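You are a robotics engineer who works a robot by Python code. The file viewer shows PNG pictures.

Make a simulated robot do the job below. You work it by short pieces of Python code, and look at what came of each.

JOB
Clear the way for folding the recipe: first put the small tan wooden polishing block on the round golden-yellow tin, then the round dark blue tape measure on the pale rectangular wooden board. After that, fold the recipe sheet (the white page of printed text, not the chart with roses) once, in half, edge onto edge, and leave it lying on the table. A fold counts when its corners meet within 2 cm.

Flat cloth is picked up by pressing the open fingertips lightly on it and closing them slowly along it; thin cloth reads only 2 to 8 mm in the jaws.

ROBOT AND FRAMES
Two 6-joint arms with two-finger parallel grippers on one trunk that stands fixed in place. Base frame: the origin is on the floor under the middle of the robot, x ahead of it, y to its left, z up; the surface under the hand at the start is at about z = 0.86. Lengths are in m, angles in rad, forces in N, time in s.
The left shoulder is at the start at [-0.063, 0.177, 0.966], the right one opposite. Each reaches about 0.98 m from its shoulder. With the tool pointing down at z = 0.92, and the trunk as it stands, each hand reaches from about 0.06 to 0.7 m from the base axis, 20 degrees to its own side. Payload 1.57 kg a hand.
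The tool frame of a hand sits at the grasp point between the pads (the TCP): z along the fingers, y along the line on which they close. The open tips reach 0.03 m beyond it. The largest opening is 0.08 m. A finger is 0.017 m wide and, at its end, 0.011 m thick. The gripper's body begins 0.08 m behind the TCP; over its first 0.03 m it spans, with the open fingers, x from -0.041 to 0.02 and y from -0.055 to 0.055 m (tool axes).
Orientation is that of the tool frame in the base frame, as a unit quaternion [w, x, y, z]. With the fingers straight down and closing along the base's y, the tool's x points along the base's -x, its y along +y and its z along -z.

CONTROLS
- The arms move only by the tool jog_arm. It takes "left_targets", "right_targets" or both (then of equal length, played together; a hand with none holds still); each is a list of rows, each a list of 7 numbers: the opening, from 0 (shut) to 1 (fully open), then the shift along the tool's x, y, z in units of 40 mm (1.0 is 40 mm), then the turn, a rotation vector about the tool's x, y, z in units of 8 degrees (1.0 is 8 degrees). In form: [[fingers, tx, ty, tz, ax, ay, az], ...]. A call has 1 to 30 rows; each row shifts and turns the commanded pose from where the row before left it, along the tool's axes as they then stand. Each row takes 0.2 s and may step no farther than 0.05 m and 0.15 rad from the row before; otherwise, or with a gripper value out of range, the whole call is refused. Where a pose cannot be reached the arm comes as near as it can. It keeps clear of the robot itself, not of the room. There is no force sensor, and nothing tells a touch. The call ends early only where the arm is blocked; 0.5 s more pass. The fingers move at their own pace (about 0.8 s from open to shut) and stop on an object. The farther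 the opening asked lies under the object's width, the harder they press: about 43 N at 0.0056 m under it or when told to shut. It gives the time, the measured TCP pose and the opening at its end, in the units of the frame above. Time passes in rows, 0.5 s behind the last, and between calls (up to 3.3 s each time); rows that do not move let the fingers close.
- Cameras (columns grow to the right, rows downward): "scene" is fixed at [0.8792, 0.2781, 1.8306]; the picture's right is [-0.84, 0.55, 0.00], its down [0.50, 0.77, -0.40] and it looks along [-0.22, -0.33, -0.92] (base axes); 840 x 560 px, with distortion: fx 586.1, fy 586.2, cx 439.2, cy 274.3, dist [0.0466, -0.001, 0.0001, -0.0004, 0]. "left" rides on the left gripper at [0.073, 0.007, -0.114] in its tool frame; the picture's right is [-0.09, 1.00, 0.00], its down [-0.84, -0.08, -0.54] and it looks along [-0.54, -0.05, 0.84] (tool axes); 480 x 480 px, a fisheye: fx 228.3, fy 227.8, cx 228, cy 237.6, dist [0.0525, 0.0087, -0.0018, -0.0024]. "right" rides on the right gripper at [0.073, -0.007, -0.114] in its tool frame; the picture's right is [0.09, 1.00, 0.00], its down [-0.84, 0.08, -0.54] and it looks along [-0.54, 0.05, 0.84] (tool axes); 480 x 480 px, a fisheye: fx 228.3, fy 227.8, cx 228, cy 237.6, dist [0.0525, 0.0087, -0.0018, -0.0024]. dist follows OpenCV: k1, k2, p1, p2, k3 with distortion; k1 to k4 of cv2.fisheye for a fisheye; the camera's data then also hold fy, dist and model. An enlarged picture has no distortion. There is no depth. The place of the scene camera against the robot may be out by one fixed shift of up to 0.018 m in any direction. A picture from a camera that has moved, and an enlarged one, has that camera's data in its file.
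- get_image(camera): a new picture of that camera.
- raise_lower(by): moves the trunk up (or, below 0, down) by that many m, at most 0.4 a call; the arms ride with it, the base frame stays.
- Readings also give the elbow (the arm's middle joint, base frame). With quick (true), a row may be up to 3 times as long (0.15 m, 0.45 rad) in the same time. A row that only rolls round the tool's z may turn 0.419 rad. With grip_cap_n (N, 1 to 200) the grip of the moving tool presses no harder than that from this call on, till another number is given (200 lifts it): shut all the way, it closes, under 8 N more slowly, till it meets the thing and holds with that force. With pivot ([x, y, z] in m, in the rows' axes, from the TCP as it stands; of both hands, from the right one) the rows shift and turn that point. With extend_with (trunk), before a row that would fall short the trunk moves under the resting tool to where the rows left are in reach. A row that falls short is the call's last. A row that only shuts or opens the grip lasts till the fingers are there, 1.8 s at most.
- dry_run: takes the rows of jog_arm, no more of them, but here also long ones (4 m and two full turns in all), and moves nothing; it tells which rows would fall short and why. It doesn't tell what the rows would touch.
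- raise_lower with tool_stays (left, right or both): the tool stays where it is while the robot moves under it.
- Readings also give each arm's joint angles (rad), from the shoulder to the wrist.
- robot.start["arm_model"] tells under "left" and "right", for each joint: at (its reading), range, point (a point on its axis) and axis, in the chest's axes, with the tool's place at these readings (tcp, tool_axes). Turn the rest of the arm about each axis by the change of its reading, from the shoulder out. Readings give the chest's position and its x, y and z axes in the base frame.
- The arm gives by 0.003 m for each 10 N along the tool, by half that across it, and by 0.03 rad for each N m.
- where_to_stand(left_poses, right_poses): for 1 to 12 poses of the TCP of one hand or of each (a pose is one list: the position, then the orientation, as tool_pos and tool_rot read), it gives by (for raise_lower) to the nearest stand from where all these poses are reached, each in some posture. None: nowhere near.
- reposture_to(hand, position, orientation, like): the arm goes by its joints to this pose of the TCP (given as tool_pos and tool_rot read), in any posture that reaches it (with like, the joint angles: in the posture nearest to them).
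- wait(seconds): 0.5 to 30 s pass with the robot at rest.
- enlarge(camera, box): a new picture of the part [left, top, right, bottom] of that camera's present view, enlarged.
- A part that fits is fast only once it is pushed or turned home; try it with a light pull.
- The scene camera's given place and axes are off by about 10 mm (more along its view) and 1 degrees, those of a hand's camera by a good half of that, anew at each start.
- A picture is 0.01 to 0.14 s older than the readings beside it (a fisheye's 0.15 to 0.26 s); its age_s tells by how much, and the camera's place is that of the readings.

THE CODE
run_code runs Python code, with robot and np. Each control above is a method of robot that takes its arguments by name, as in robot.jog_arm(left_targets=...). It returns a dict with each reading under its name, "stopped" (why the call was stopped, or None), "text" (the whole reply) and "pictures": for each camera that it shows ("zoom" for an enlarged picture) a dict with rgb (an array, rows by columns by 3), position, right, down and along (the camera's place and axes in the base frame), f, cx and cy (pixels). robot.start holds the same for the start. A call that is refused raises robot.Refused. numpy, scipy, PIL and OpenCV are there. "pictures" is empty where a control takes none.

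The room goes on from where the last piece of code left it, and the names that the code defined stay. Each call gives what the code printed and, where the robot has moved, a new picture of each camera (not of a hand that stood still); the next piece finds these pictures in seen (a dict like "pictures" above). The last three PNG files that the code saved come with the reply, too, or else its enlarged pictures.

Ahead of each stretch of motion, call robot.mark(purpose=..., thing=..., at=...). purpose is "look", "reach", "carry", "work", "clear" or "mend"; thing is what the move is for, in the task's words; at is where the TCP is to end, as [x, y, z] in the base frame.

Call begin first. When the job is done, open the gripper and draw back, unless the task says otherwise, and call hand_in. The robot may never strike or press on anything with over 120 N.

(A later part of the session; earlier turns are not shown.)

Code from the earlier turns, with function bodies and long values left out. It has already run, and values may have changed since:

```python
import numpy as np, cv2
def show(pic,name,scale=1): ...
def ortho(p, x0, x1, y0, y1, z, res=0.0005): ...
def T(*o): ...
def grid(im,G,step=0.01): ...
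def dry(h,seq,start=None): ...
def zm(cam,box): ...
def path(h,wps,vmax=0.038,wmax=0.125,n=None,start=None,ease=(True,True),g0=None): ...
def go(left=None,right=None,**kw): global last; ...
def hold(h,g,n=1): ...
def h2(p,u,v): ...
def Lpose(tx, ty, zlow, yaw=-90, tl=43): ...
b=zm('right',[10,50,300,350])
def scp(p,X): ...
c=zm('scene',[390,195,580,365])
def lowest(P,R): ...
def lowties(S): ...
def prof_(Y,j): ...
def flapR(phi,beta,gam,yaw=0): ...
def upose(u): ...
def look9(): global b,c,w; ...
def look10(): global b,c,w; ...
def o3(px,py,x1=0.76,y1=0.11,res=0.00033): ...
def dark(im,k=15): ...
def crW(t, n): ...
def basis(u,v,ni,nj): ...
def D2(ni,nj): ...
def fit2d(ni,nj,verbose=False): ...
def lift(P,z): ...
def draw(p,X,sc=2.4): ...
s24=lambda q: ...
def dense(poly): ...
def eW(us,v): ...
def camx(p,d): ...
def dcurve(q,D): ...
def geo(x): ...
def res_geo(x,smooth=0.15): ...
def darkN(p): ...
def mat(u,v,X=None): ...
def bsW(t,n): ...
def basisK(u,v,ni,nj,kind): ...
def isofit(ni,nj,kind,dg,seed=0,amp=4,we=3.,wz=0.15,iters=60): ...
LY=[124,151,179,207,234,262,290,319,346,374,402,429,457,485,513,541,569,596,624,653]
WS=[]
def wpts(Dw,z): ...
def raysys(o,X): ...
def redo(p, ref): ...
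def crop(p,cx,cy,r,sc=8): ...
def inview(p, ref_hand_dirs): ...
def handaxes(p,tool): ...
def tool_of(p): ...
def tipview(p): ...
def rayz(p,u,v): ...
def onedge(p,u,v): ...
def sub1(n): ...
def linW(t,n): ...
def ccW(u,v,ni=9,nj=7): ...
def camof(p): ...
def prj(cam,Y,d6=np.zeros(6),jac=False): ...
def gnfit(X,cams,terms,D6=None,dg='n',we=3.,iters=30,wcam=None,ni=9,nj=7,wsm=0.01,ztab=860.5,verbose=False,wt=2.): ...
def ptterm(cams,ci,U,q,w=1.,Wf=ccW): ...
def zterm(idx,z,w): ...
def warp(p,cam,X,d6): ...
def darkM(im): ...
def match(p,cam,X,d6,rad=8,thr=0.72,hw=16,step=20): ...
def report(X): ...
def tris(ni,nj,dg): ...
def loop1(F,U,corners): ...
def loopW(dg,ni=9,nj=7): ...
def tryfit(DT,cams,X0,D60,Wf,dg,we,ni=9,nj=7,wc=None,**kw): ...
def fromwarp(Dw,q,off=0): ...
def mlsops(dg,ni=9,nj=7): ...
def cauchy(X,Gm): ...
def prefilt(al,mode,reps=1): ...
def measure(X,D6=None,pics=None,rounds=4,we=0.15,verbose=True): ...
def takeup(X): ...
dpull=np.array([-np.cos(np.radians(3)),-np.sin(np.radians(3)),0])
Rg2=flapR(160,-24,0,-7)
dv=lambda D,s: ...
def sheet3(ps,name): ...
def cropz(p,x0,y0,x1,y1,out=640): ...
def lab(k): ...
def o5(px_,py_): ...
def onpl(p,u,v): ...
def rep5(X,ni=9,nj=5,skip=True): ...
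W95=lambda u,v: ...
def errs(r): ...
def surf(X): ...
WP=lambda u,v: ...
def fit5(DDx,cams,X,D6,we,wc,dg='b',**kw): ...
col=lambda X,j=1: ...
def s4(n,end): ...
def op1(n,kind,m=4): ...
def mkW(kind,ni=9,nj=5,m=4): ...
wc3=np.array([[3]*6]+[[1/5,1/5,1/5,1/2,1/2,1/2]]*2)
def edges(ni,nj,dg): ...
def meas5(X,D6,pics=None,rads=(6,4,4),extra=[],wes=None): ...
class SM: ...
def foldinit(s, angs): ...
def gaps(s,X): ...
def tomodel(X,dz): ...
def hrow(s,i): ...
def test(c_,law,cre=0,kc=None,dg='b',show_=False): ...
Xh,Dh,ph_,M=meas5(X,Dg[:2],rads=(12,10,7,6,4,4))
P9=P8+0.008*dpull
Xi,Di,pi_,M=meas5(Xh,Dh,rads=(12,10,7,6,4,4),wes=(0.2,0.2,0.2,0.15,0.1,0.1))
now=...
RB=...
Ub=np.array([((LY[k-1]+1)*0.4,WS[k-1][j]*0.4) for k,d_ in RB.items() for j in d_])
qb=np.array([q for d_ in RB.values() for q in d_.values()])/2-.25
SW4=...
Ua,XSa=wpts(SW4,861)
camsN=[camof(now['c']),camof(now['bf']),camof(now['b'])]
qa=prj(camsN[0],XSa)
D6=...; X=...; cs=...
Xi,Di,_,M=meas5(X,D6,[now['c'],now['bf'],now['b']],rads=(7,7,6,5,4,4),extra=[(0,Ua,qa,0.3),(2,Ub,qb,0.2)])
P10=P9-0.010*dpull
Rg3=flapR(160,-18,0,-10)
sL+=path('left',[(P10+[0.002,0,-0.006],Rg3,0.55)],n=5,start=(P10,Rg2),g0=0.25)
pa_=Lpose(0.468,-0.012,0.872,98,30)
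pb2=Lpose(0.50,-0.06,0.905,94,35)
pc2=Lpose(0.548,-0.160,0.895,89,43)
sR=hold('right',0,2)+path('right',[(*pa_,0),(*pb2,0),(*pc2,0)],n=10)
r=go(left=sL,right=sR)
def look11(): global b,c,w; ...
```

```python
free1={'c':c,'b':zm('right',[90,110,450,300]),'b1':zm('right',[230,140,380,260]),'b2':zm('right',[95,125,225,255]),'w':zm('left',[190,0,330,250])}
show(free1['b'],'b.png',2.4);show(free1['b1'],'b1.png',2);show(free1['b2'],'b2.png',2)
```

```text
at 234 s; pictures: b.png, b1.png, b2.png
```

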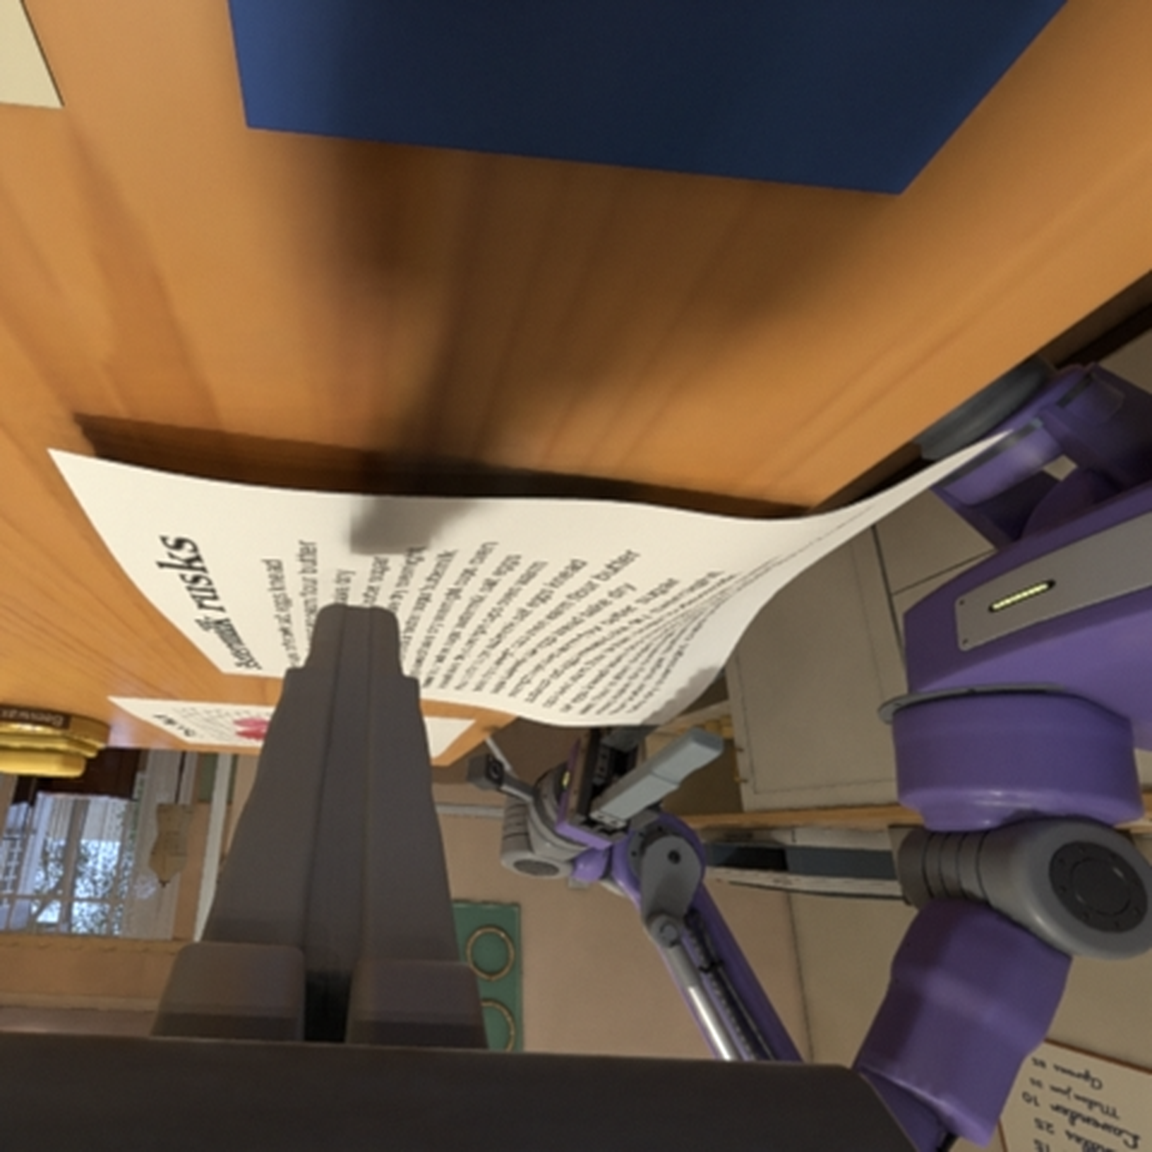

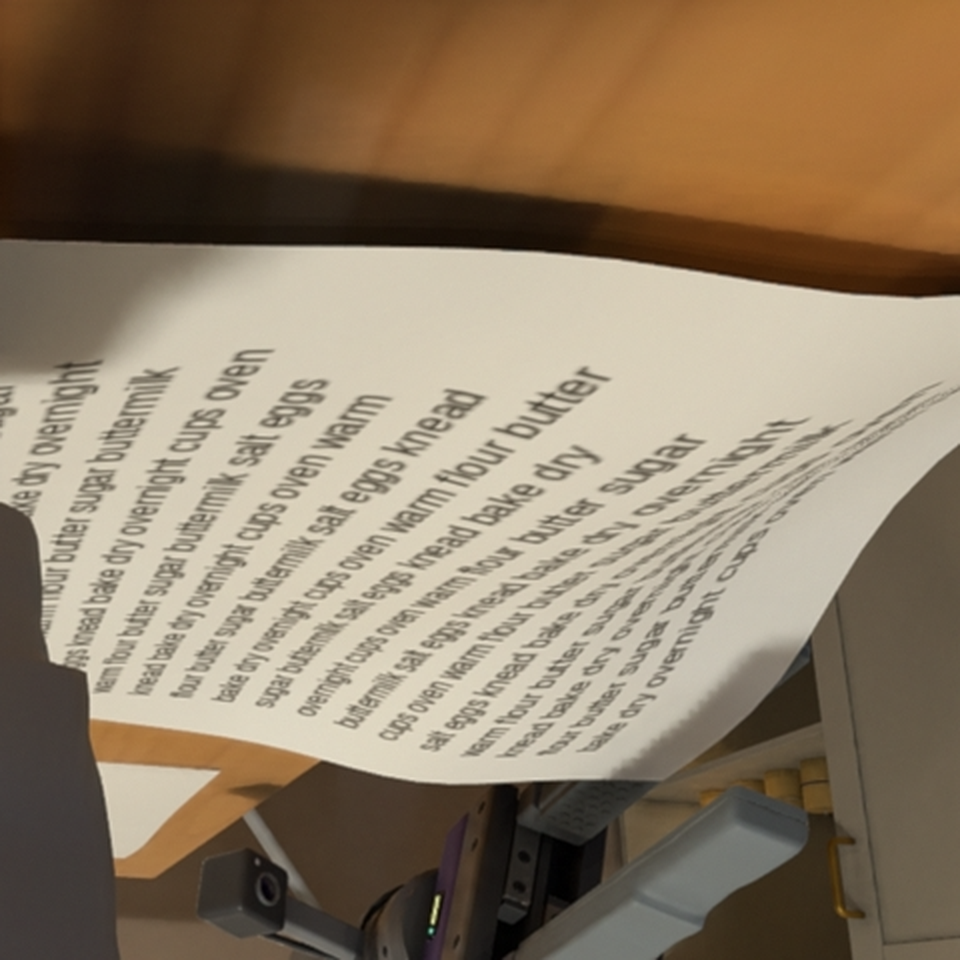

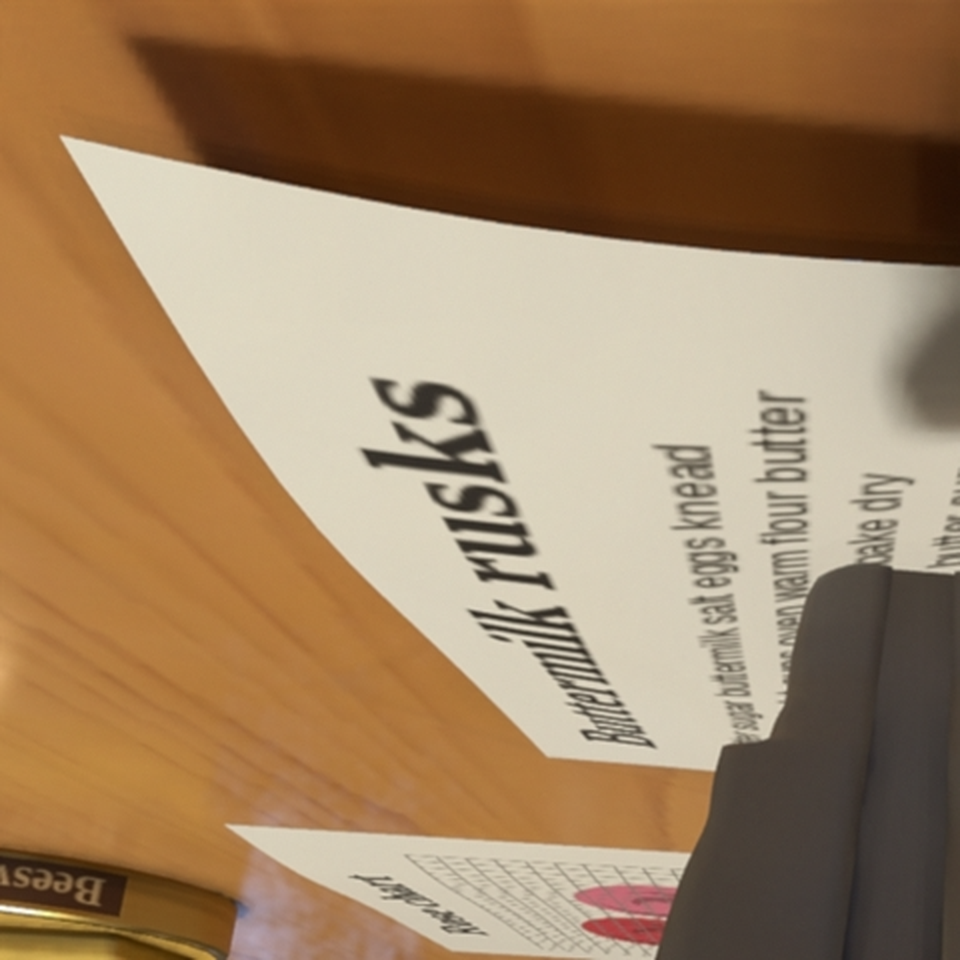

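```python
import time, inspect
look11()
p=robot.get_image(camera='scene')['pictures']['scene'];show(p,'full.png',1.5)
show(grid(*ortho(c,0.32,0.67,-0.21,0.09,0.861,0.00033)),'s.png');show(b,'b.png',2)
```

```text
at 234 s; pictures: full.png, s.png, b.png
```

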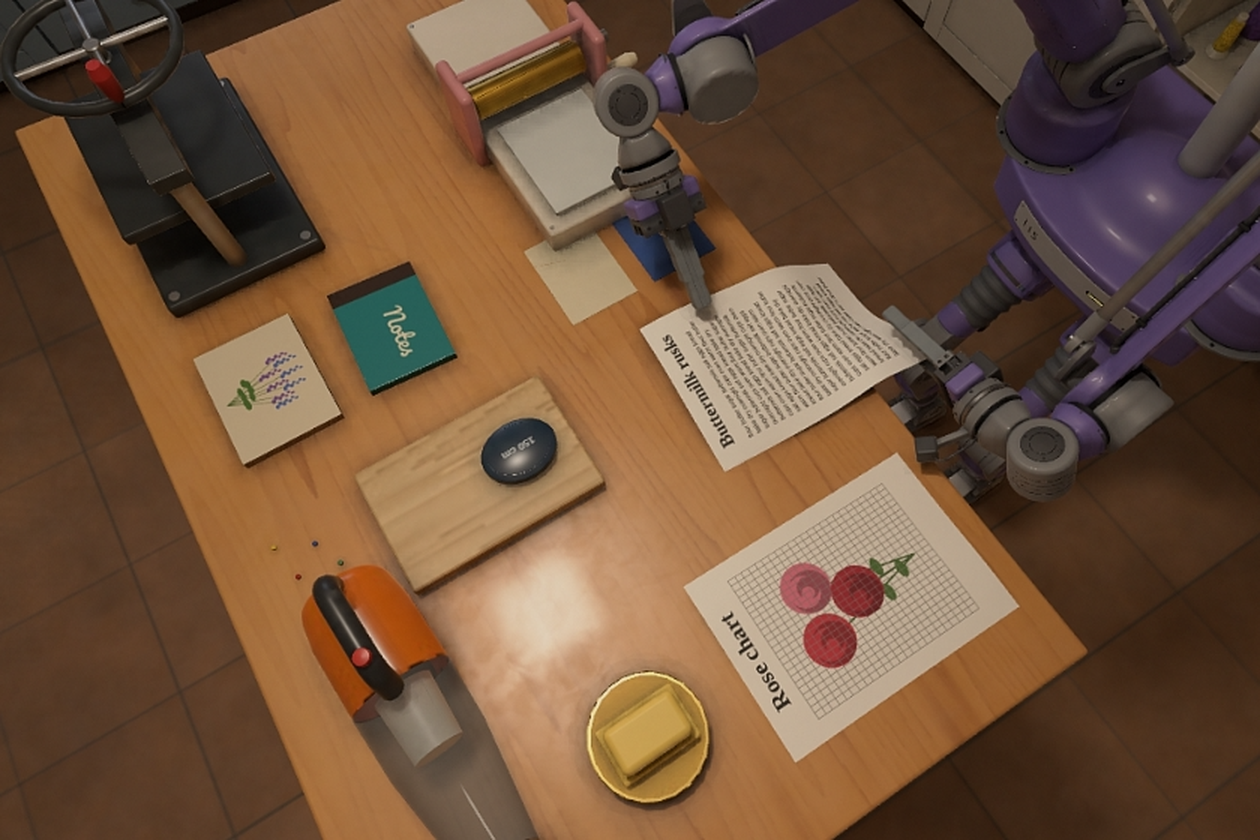

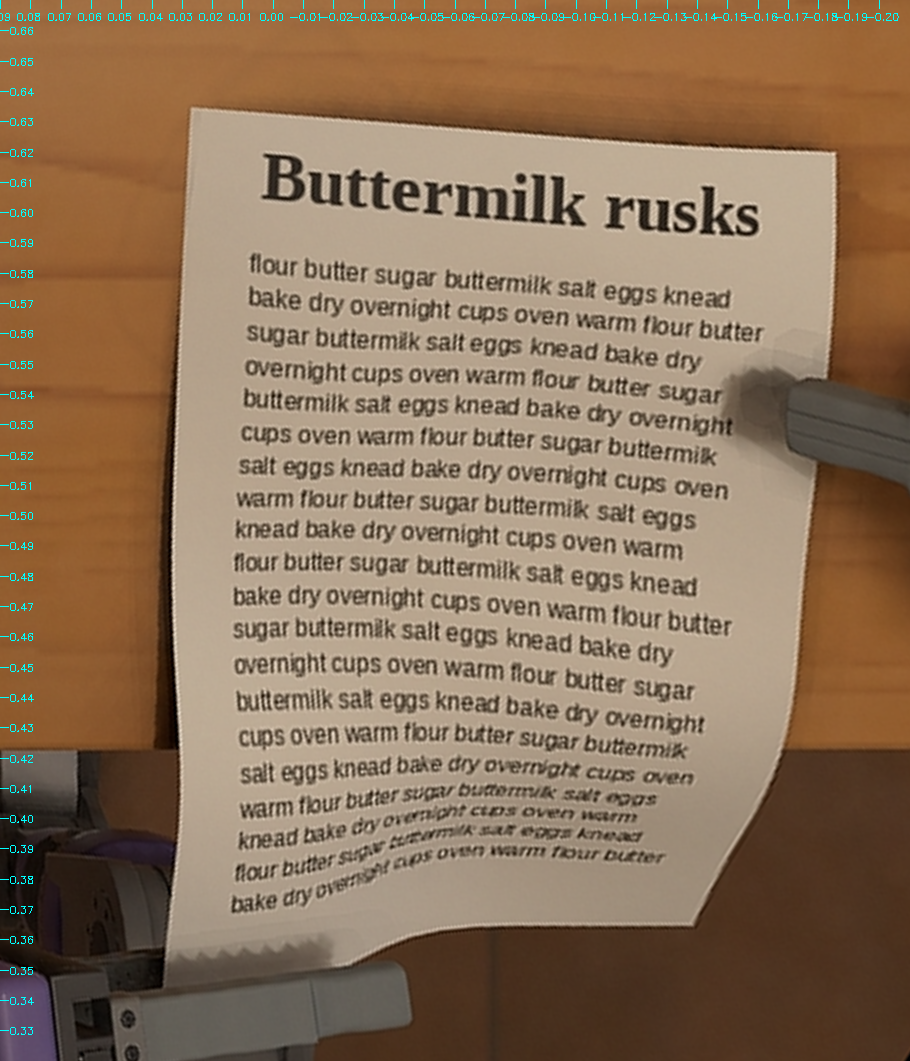

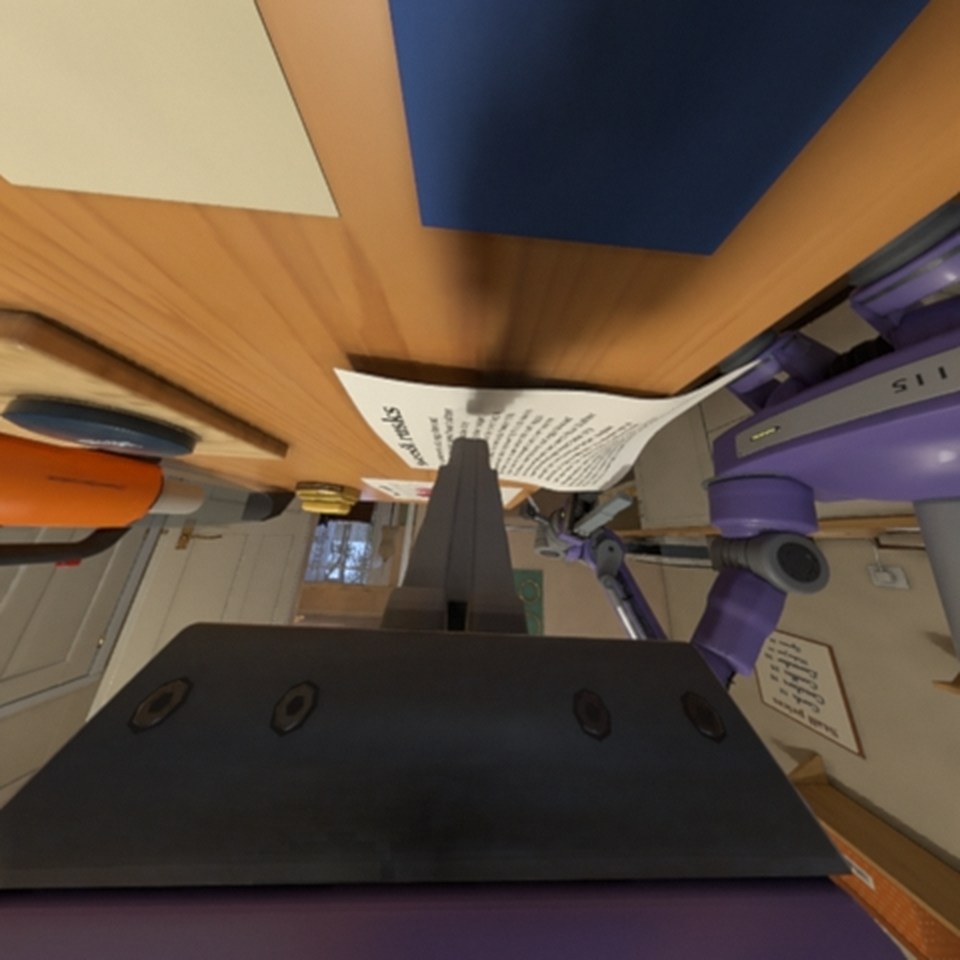

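```python
print(np.round(Xi.reshape(9,5,3)[:,[0,4]].reshape(9,6),1))
print(LY,WS)
show(w,'w.png',2)
c2=zm('scene',[410,160,630,330]);show(c2,'c.png',1.5)
```

```text
[[ 632.9   40.9  863.2  629.9 -168.1  869.8]
 [ 595.2   40.8  862.6  592.6 -166.2  873.6]
 [ 558.9   41.6  868.8  556.  -165.9  874.4]
 [ 522.3   42.5  875.   518.8 -165.7  869.3]
 [ 485.5   42.   875.2  483.  -164.6  869.2]
 [ 449.7   39.4  880.4  447.7 -161.1  880.6]
 [ 412.8   37.3  884.4  414.4 -162.1  861.5]
 [ 375.8   35.7  888.9  388.6 -161.5  835.1]
 [ 342.1   32.   902.3  352.9 -163.2  845.8]]
[124, 151, 179, 207, 234, 262, 290, 319, 346, 374, 402, 429, 457, 485, 513, 541, 569, 596, 624, 653] [[np.int64(54), np.int64(98), np.int64(155), np.int64(212), np.int64(304), np.int64(340), np.int64(389)], [np.int64(55), np.int64(103), np.int64(136), np.int64(225), np.int64(271), np.int64(321), np.int64(375), np.int64(421)], [np.int64(55), np.int64(110), np.int64(202), np.int64(238), np.int64(289), np.int64(349), np.int64(397)], [np.int64(55), np.int64(141), np.int64(189), np.int64(237), np.int64(293), np.int64(339), np.int64(396)], [np.int64(55), np.int64(147), np.int64(183), np.int64(232), np.int64(292), np.int64(342), np.int64(375)], [np.int64(55), np.int64(101), np.int64(150), np.int64(204), np.int64(250), np.int64(307), np.int64(362)], [np.int64(55), np.int64(91), np.int64(140), np.int64(200), np.int64(248), np.int64(281), np.int64(370), np.int64(418)], [np.int64(54), np.int64(108), np.int64(153), np.int64(210), np.int64(265), np.int64(358), np.int64(395)], [np.int64(55), np.int64(115), np.int64(163), np.int64(196), np.int64(284), np.int64(331), np.int64(380)], [np.int64(55), np.int64(98), np.int64(155), np.int64(212), np.int64(303), np.int64(339), np.int64(388)], [np.int64(55), np.int64(103), np.int64(137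), np.int64(225), np.int64(271), np.int64(320), np.int64(374), np.int64(420)], [np.int64(55), np.int64(110), np.int64(202), np.int64(238), np.int64(288), np.int64(348), np.int64(396)], [np.int64(55), np.int64(142), np.int64(190), np.int64(237), np.int64(293), np.int64(338), np.int64(394)], [np.int64(55), np.int64(147), np.int64(183), np.int64(232), np.int64(292), np.int64(341), np.int64(374)], [np.int64(55), np.int64(102), np.int64(151), np.int64(205), np.int64(250), np.int64(306), np.int64(361)], [np.int64(55), np.int64(92), np.int64(141), np.int64(201), np.int64(248), np.int64(281), np.int64(369), np.int64(418)], [np.int64(54), np.int64(109), np.int64(154), np.int64(210), np.int64(265), np.int64(358), np.int64(394)], [np.int64(56), np.int64(116), np.int64(164), np.int64(197), np.int64(285), np.int64(331), np.int64(380)], [np.int64(55), np.int64(99), np.int64(156), np.int64(212), np.int64(303), np.int64(339), np.int64(388)], [np.int64(56), np.int64(104), np.int64(137), np.int64(225), np.int64(271), np.int64(320), np.int64(374), np.int64(420)]]
at 234 s; pictures: w.png, c.png
```

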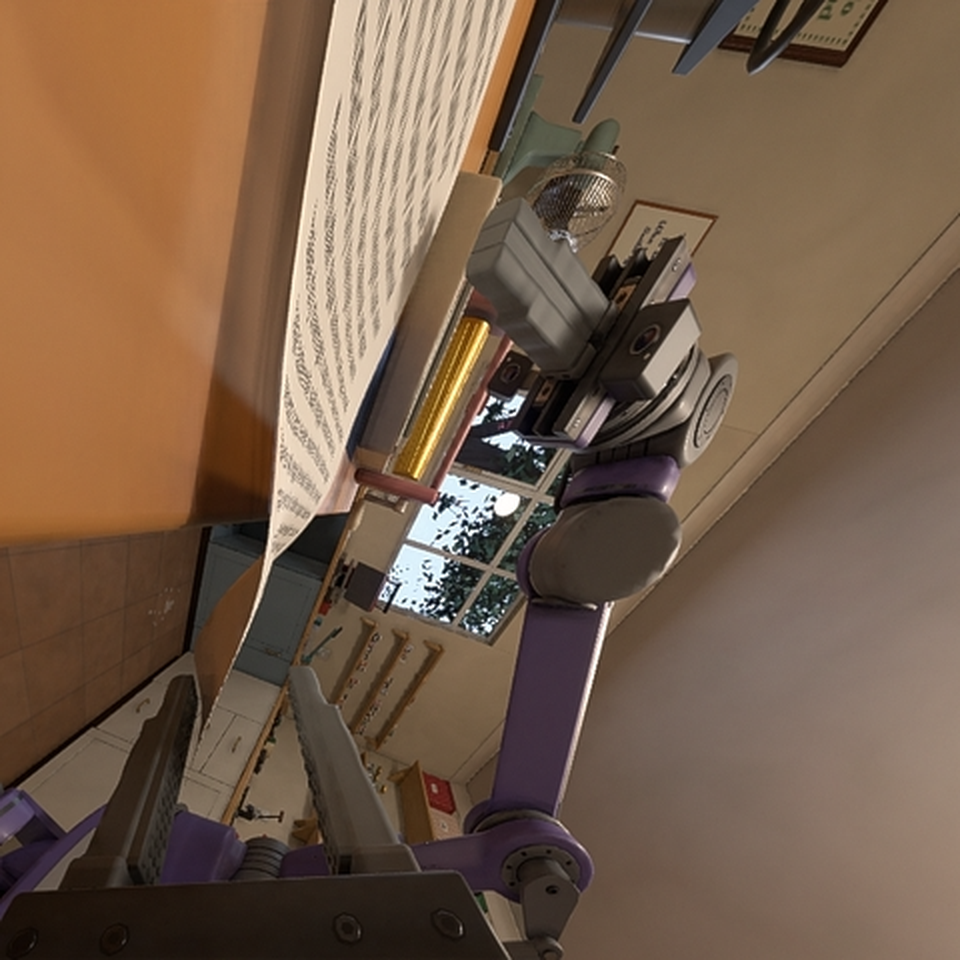

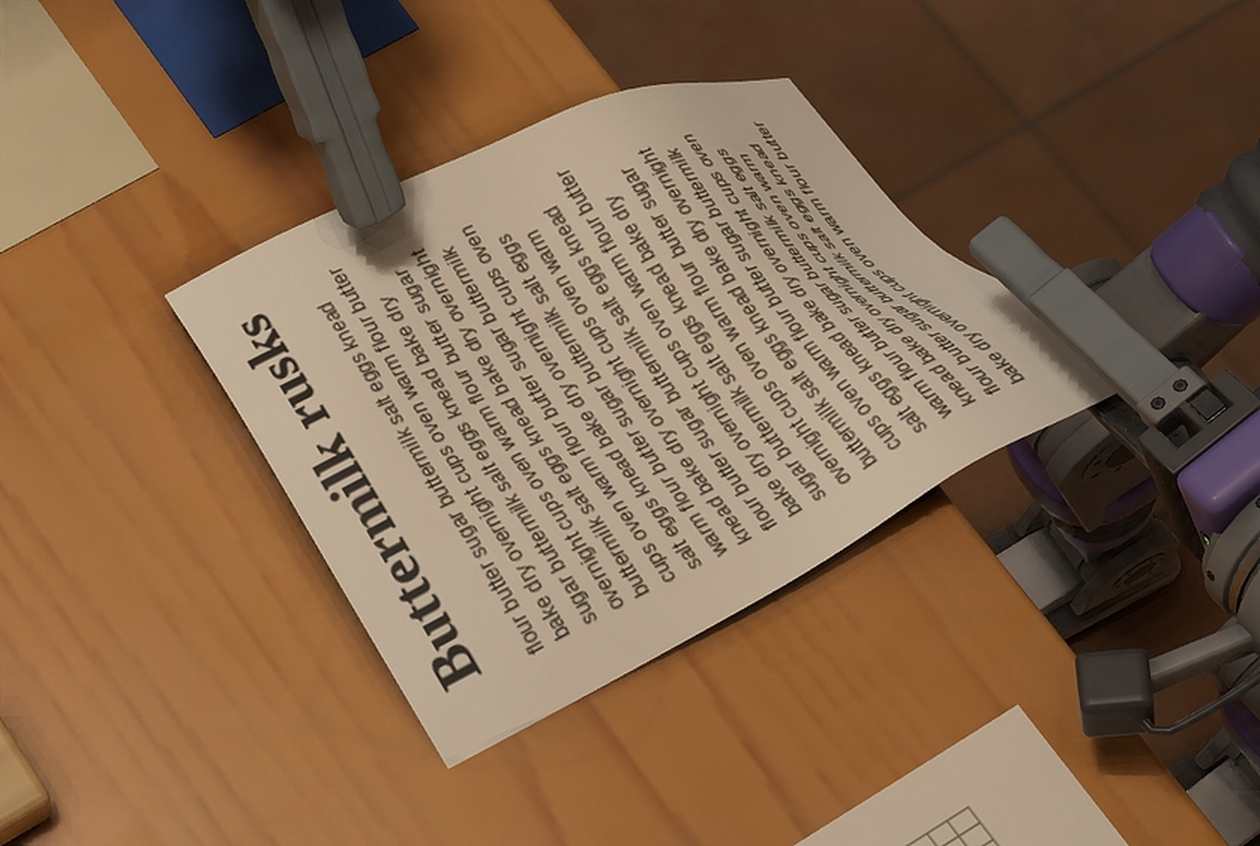

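```python
pics=[zm('scene',[400,150,640,380]),zm('right',[100,130,400,300])]
cams=[camof(p) for p in pics]
# initial net from apparent outline in the ortho picture
def back(xa,ya,z):
    o=cams[0]['o'];P=np.array([xa*1000,ya*1000,861.]);d=P-o;return o+d*(z-o[2])/d[2]
left=[(0.634,0.027,862),(0.597,0.029,862),(0.560,0.0305,864),(0.523,0.032,868),(0.486,0.033,872),(0.449,0.032,876),(0.412,0.030,878),(0.376,0.033,875),(0.344,0.036,872)]
right=[(0.619,-0.185,878),(0.582,-0.185,873),(0.545,-0.183,870),(0.508,-0.180,867),(0.471,-0.176,864),(0.435,-0.171,862),(0.408,-0.163,850),(0.386,-0.150,825),(0.365,-0.139,800)]
Lp=np.array([back(*a) for a in left]);Rp_=np.array([back(*a) for a in right])
X0=np.stack([Lp+(Rp_-Lp)*t for t in np.linspace(0,1,5)],1).reshape(-1,3)
D6=np.zeros((2,6))
X1,D6,_,M=meas5(X0,D6,pics=pics,rads=(14,12,9,6,4,4),wes=(1,1,1,0.6,0.3,0.3))
rep5(X1);print(D6.round(1))
print(np.round(X1.reshape(9,5,3)[:,[0,4]].reshape(9,6),1))
show(np.hstack([M[0][4],M[1][4]]),'m.png')
```

```text
[426, 262] [ 2.  12.6  7.6  0.   0.   1. ]
   z | lu | lv | diag a | diag b
  5.0   7.8  11.5  14.6  10.3   |  37.1  37.1  37.0  36.5  37.1   |  52.5  52.4  52.3  52.5   |  64.7  64.3  63.4  63.4   |  63.9  63.8  64.1  64.4
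  5.5   9.3  16.4  16.1  17.3   |  37.3  37.1  37.3  36.7  36.8   |  52.6  52.3  52.0  52.2   |  64.7  63.4  63.2  64.0   |  63.8  63.9  63.7  64.0
  4.3  12.2   6.4  13.1  15.3   |  37.7  36.8  36.6  36.9  36.9   |  52.3  52.6  51.6  52.6   |  63.8  63.9  63.3  64.5   |  63.9  63.9  63.3  63.8
  6.7   7.1   2.7   4.2  11.4   |  36.5  35.4  36.6  37.2  36.7   |  52.1  52.0  51.8  52.6   |  62.2  62.8  63.7  64.5   |  63.7  63.4  63.7  63.6
  8.9   2.8   2.1   3.0   7.8   |  35.6  36.7  34.9  36.8  37.2   |  51.7  51.7  52.2  52.2   |  62.3  62.3  63.0  63.5   |  62.7  62.9  62.7  64.1
 12.8   3.3   5.6   9.1   8.3   |  37.0  36.5  37.5  37.7  37.0   |  50.3  51.1  51.2  52.1   |  61.7  61.9  63.4  64.3   |  62.5  61.7  63.0  64.0
 20.2  13.6   0.1  -1.6  -4.6   |  36.3  36.9  36.7  37.1  36.9   |  49.9  50.4  50.6  52.4   |  61.6  63.8  62.6  64.0   |  63.2  60.7  64.3  64.3
 17.3   6.6 -18.4 -22.8 -24.1   |  37.4  37.3  36.1  36.9  37.2   |  51.3  51.6  52.8  52.5   |  63.3  63.5  64.0  63.7   |  64.4  63.7  64.4  64.6
 11.8   0.1 -27.9 -36.5 -42.3   |   0.0   0.0   0.0   0.0   0.0   |  52.3  52.3  53.0  52.5   |   0.0   0.0   0.0   0.0   |   0.0   0.0   0.0   0.0
[[ 0.   0.   0.   0.   0.   0. ]
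 [ 1.   2.5  2.1 -1.2 -0.7 -0.3]]
[[ 636.1   28.   865.   622.4 -180.8  870.3]
 [ 599.1   30.1  865.5  586.  -177.8  877.3]
 [ 561.8   31.7  864.3  549.3 -175.6  875.3]
 [ 524.3   33.8  866.7  512.7 -173.6  871.4]
 [ 487.9   35.3  868.9  476.2 -171.4  867.8]
 [ 452.4   35.3  872.8  439.2 -167.9  868.3]
 [ 416.2   35.4  880.2  404.6 -165.1  855.4]
 [ 380.2   38.3  877.3  373.4 -161.9  835.9]
 [ 343.3   41.3  871.8  341.3 -158.1  817.7]]
at 234 s; pictures: m.png
```

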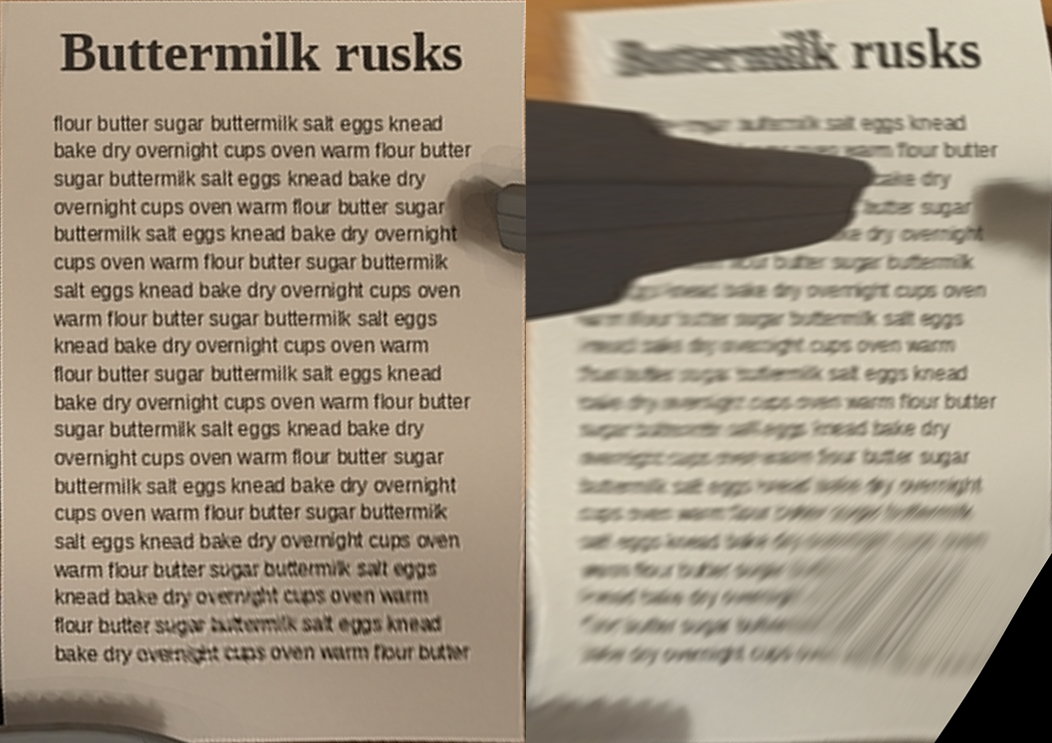

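```python
def pix(p,xa,ya): return scp(p,np.array([xa,ya,0.861]))
cs_={'C':(0.6342,0.0272),'D':(0.6193,-0.1853),'A':(0.3645,-0.139)}
bs={'C':(413,467),'D':(335,369),'A':(757,362)}
for k in cs_: print(k,T(pix(c,*cs_[k]),h2(b,*bs[k])))
b1=zm('right',[150,150,330,270]);show(b1,'b1.png',2)
b2=zm('right',[260,150,400,260]);show(b2,'b2.png',2)
w1=zm('left',[60,10,300,330]);show(w1,'w1.png',2)
```

```text
C (array([0.6331, 0.0273, 0.8603]), [0.0009, 0.0009])
D (array([ 0.6226, -0.1794,  0.8731]), [0.0, 0.0])
A (array([ 0.3434, -0.1561,  0.8201]), [0.0009, 0.0009])
at 234 s; pictures: b1.png, b2.png, w1.png
```

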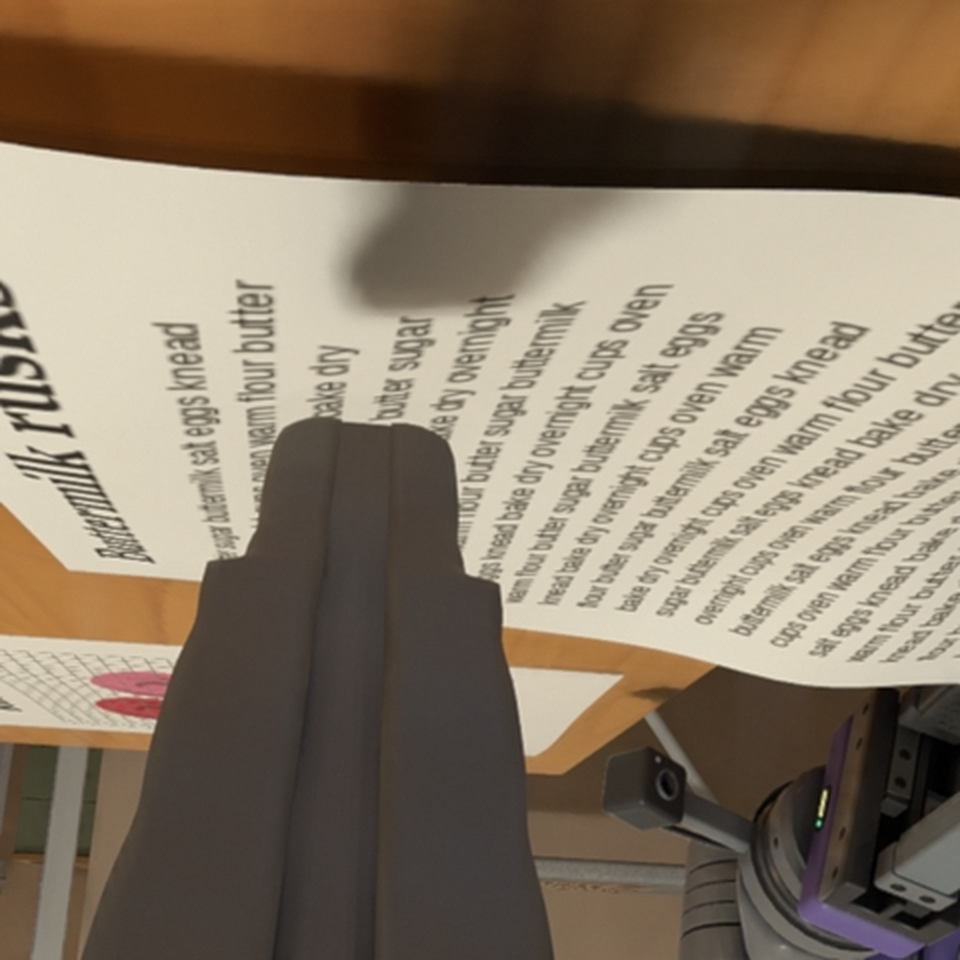

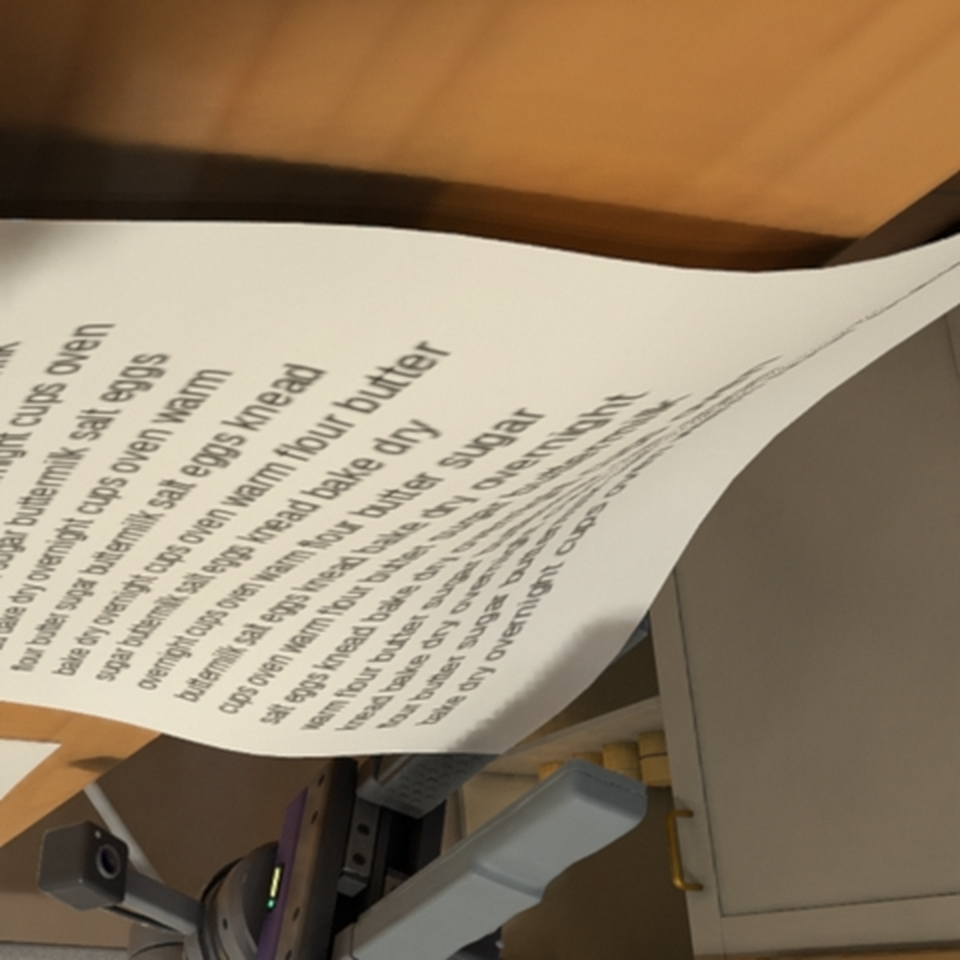

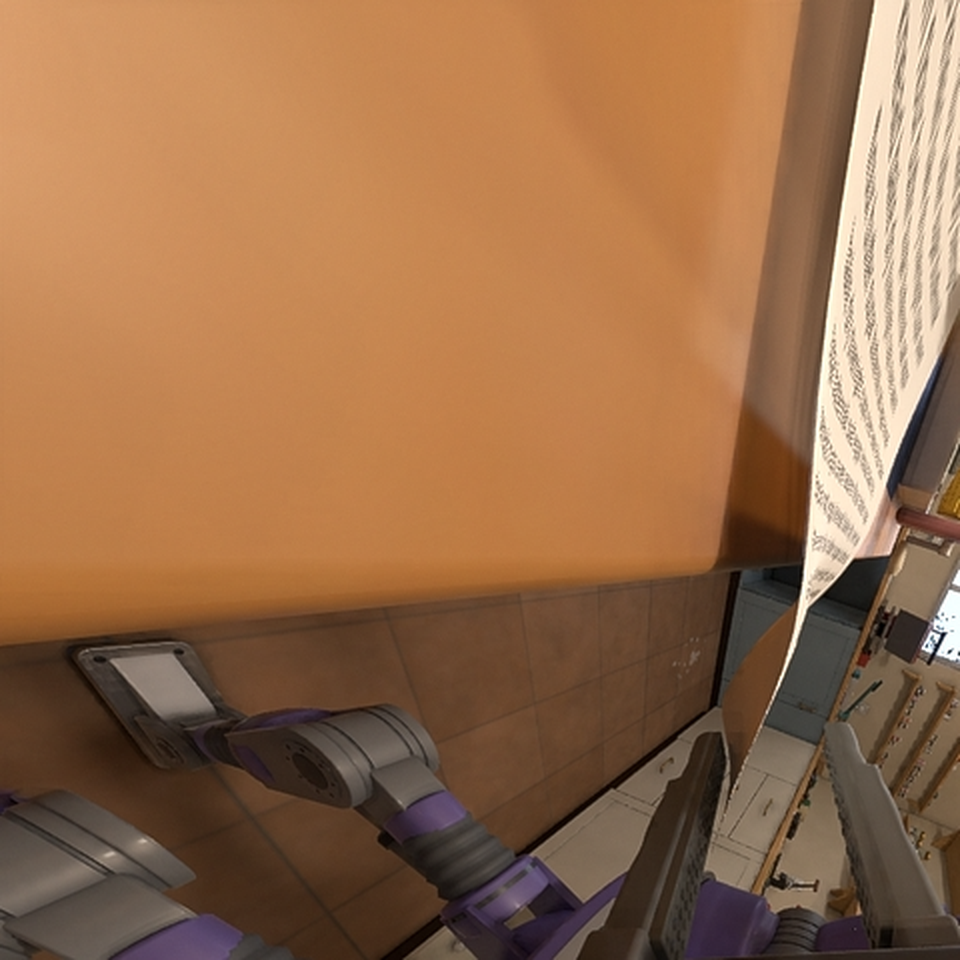

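```python
r=robot.wait(seconds=5)
bb=zm('right',[40,20,440,420]);cc=zm('scene',[400,140,650,380])
d=np.abs(cv2.GaussianBlur(bb['rgb'].astype(np.float32),(0,0),1)-cv2.GaussianBlur(b['rgb'].astype(np.float32),(0,0),1)).mean(2)
d2=np.abs(cv2.GaussianBlur(cc['rgb'].astype(np.float32),(0,0),1)-cv2.GaussianBlur(c['rgb'].astype(np.float32),(0,0),1)).mean(2)
print(np.percentile(d,[50,99,99.9]),np.percentile(d2,[50,99,99.9]))
show(np.clip(d*6,0,255),'d.png')
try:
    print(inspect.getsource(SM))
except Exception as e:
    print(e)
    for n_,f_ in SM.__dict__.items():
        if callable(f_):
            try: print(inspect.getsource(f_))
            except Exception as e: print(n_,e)
```

```text
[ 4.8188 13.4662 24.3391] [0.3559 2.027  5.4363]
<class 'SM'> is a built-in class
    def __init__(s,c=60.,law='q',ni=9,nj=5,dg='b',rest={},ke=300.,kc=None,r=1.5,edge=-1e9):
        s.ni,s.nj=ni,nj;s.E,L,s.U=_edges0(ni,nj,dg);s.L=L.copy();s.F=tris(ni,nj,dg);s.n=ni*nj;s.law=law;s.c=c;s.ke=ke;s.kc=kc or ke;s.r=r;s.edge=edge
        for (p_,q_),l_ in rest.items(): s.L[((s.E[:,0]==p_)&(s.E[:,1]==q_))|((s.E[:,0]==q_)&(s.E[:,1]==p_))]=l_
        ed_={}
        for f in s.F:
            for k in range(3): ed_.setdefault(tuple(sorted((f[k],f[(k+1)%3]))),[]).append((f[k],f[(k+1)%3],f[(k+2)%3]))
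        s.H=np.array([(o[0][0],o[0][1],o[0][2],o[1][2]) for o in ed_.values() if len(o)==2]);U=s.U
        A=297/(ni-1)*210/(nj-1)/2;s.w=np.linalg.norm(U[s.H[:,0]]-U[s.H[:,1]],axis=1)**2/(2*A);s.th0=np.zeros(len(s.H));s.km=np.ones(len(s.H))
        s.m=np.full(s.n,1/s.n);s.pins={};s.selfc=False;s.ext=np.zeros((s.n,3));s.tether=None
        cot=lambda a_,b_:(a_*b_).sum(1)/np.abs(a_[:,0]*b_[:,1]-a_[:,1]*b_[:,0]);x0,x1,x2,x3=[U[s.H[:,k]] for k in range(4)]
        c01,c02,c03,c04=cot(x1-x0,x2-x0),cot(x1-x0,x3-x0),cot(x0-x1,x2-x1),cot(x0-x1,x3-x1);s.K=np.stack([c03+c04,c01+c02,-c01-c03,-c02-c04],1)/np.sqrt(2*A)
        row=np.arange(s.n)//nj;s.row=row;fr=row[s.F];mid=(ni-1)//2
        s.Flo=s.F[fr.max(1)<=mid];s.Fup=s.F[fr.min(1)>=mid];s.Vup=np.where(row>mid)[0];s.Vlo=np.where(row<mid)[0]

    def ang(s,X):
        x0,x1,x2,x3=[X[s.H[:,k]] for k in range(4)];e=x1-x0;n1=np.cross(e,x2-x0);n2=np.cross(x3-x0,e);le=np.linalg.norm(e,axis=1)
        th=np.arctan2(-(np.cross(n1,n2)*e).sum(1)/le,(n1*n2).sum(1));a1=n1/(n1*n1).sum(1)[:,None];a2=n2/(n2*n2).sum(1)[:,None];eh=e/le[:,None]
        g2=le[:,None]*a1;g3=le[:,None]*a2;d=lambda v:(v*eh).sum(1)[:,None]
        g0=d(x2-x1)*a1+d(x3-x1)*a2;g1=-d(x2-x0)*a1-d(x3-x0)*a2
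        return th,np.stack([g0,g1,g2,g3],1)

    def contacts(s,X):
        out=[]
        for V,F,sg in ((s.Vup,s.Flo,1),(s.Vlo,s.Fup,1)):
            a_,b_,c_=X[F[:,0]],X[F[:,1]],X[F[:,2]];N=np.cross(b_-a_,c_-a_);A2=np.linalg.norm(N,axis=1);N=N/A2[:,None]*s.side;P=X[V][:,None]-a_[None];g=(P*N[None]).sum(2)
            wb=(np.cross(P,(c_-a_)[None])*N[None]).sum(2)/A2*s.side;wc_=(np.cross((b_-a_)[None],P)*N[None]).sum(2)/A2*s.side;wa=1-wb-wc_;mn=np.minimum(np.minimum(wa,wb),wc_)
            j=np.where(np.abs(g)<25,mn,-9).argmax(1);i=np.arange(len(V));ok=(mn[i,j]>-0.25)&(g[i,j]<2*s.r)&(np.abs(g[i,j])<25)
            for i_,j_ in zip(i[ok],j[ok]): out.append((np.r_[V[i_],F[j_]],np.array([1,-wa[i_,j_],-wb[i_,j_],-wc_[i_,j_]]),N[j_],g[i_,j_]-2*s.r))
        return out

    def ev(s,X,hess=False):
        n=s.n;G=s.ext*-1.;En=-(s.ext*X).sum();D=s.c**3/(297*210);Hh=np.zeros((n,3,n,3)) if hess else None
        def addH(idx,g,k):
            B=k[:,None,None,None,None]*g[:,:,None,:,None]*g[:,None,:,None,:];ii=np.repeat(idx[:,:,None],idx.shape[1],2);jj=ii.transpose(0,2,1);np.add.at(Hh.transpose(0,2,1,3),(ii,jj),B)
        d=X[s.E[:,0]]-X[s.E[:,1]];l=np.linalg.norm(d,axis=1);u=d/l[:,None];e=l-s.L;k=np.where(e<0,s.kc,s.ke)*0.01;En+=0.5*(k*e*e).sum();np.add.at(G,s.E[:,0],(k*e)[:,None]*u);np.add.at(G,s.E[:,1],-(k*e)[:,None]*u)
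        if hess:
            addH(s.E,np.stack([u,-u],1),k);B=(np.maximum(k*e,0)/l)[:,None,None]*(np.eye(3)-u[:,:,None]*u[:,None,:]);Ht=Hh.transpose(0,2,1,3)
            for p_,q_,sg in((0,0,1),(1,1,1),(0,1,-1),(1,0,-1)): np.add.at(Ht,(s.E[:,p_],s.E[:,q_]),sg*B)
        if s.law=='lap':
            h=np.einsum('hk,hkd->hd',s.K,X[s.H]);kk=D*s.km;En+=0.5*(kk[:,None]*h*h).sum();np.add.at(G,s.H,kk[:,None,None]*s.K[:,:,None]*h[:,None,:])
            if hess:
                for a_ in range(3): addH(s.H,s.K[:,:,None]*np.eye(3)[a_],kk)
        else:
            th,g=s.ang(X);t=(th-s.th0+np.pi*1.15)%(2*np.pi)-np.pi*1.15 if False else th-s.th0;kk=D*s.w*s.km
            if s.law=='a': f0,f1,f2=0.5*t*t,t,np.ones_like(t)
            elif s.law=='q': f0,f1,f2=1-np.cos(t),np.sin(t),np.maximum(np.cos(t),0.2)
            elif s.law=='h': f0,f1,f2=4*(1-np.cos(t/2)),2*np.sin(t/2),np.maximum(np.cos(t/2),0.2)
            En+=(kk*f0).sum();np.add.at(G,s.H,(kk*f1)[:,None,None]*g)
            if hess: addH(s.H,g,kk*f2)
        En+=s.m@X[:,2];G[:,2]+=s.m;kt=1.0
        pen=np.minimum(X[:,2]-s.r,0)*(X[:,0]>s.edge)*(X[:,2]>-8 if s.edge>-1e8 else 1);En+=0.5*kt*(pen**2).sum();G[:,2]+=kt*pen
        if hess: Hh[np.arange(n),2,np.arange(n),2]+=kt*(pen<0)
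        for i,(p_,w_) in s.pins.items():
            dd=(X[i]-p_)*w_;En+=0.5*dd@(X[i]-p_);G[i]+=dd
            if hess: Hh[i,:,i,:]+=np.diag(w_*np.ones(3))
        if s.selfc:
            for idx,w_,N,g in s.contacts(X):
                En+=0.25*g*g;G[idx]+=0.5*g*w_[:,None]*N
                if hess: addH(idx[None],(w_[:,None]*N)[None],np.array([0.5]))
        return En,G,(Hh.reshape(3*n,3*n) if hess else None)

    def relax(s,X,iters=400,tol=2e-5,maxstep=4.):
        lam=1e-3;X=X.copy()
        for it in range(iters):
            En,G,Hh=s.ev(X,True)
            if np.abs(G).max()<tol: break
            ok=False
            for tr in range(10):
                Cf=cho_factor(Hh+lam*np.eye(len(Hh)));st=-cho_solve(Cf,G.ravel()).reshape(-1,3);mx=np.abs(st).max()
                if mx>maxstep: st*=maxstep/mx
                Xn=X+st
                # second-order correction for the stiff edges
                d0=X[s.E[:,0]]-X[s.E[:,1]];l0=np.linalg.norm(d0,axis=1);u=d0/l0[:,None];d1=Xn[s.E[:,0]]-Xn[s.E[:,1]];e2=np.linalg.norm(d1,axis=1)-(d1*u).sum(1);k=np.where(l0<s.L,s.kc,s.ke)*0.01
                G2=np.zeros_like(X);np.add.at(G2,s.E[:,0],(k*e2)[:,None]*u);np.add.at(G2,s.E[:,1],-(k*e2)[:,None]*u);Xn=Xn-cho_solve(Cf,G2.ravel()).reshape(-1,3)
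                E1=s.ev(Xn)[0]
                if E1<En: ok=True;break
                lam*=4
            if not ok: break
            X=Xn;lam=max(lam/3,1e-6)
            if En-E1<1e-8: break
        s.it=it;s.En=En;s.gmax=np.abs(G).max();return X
at 239 s; pictures: scene, d.png
```

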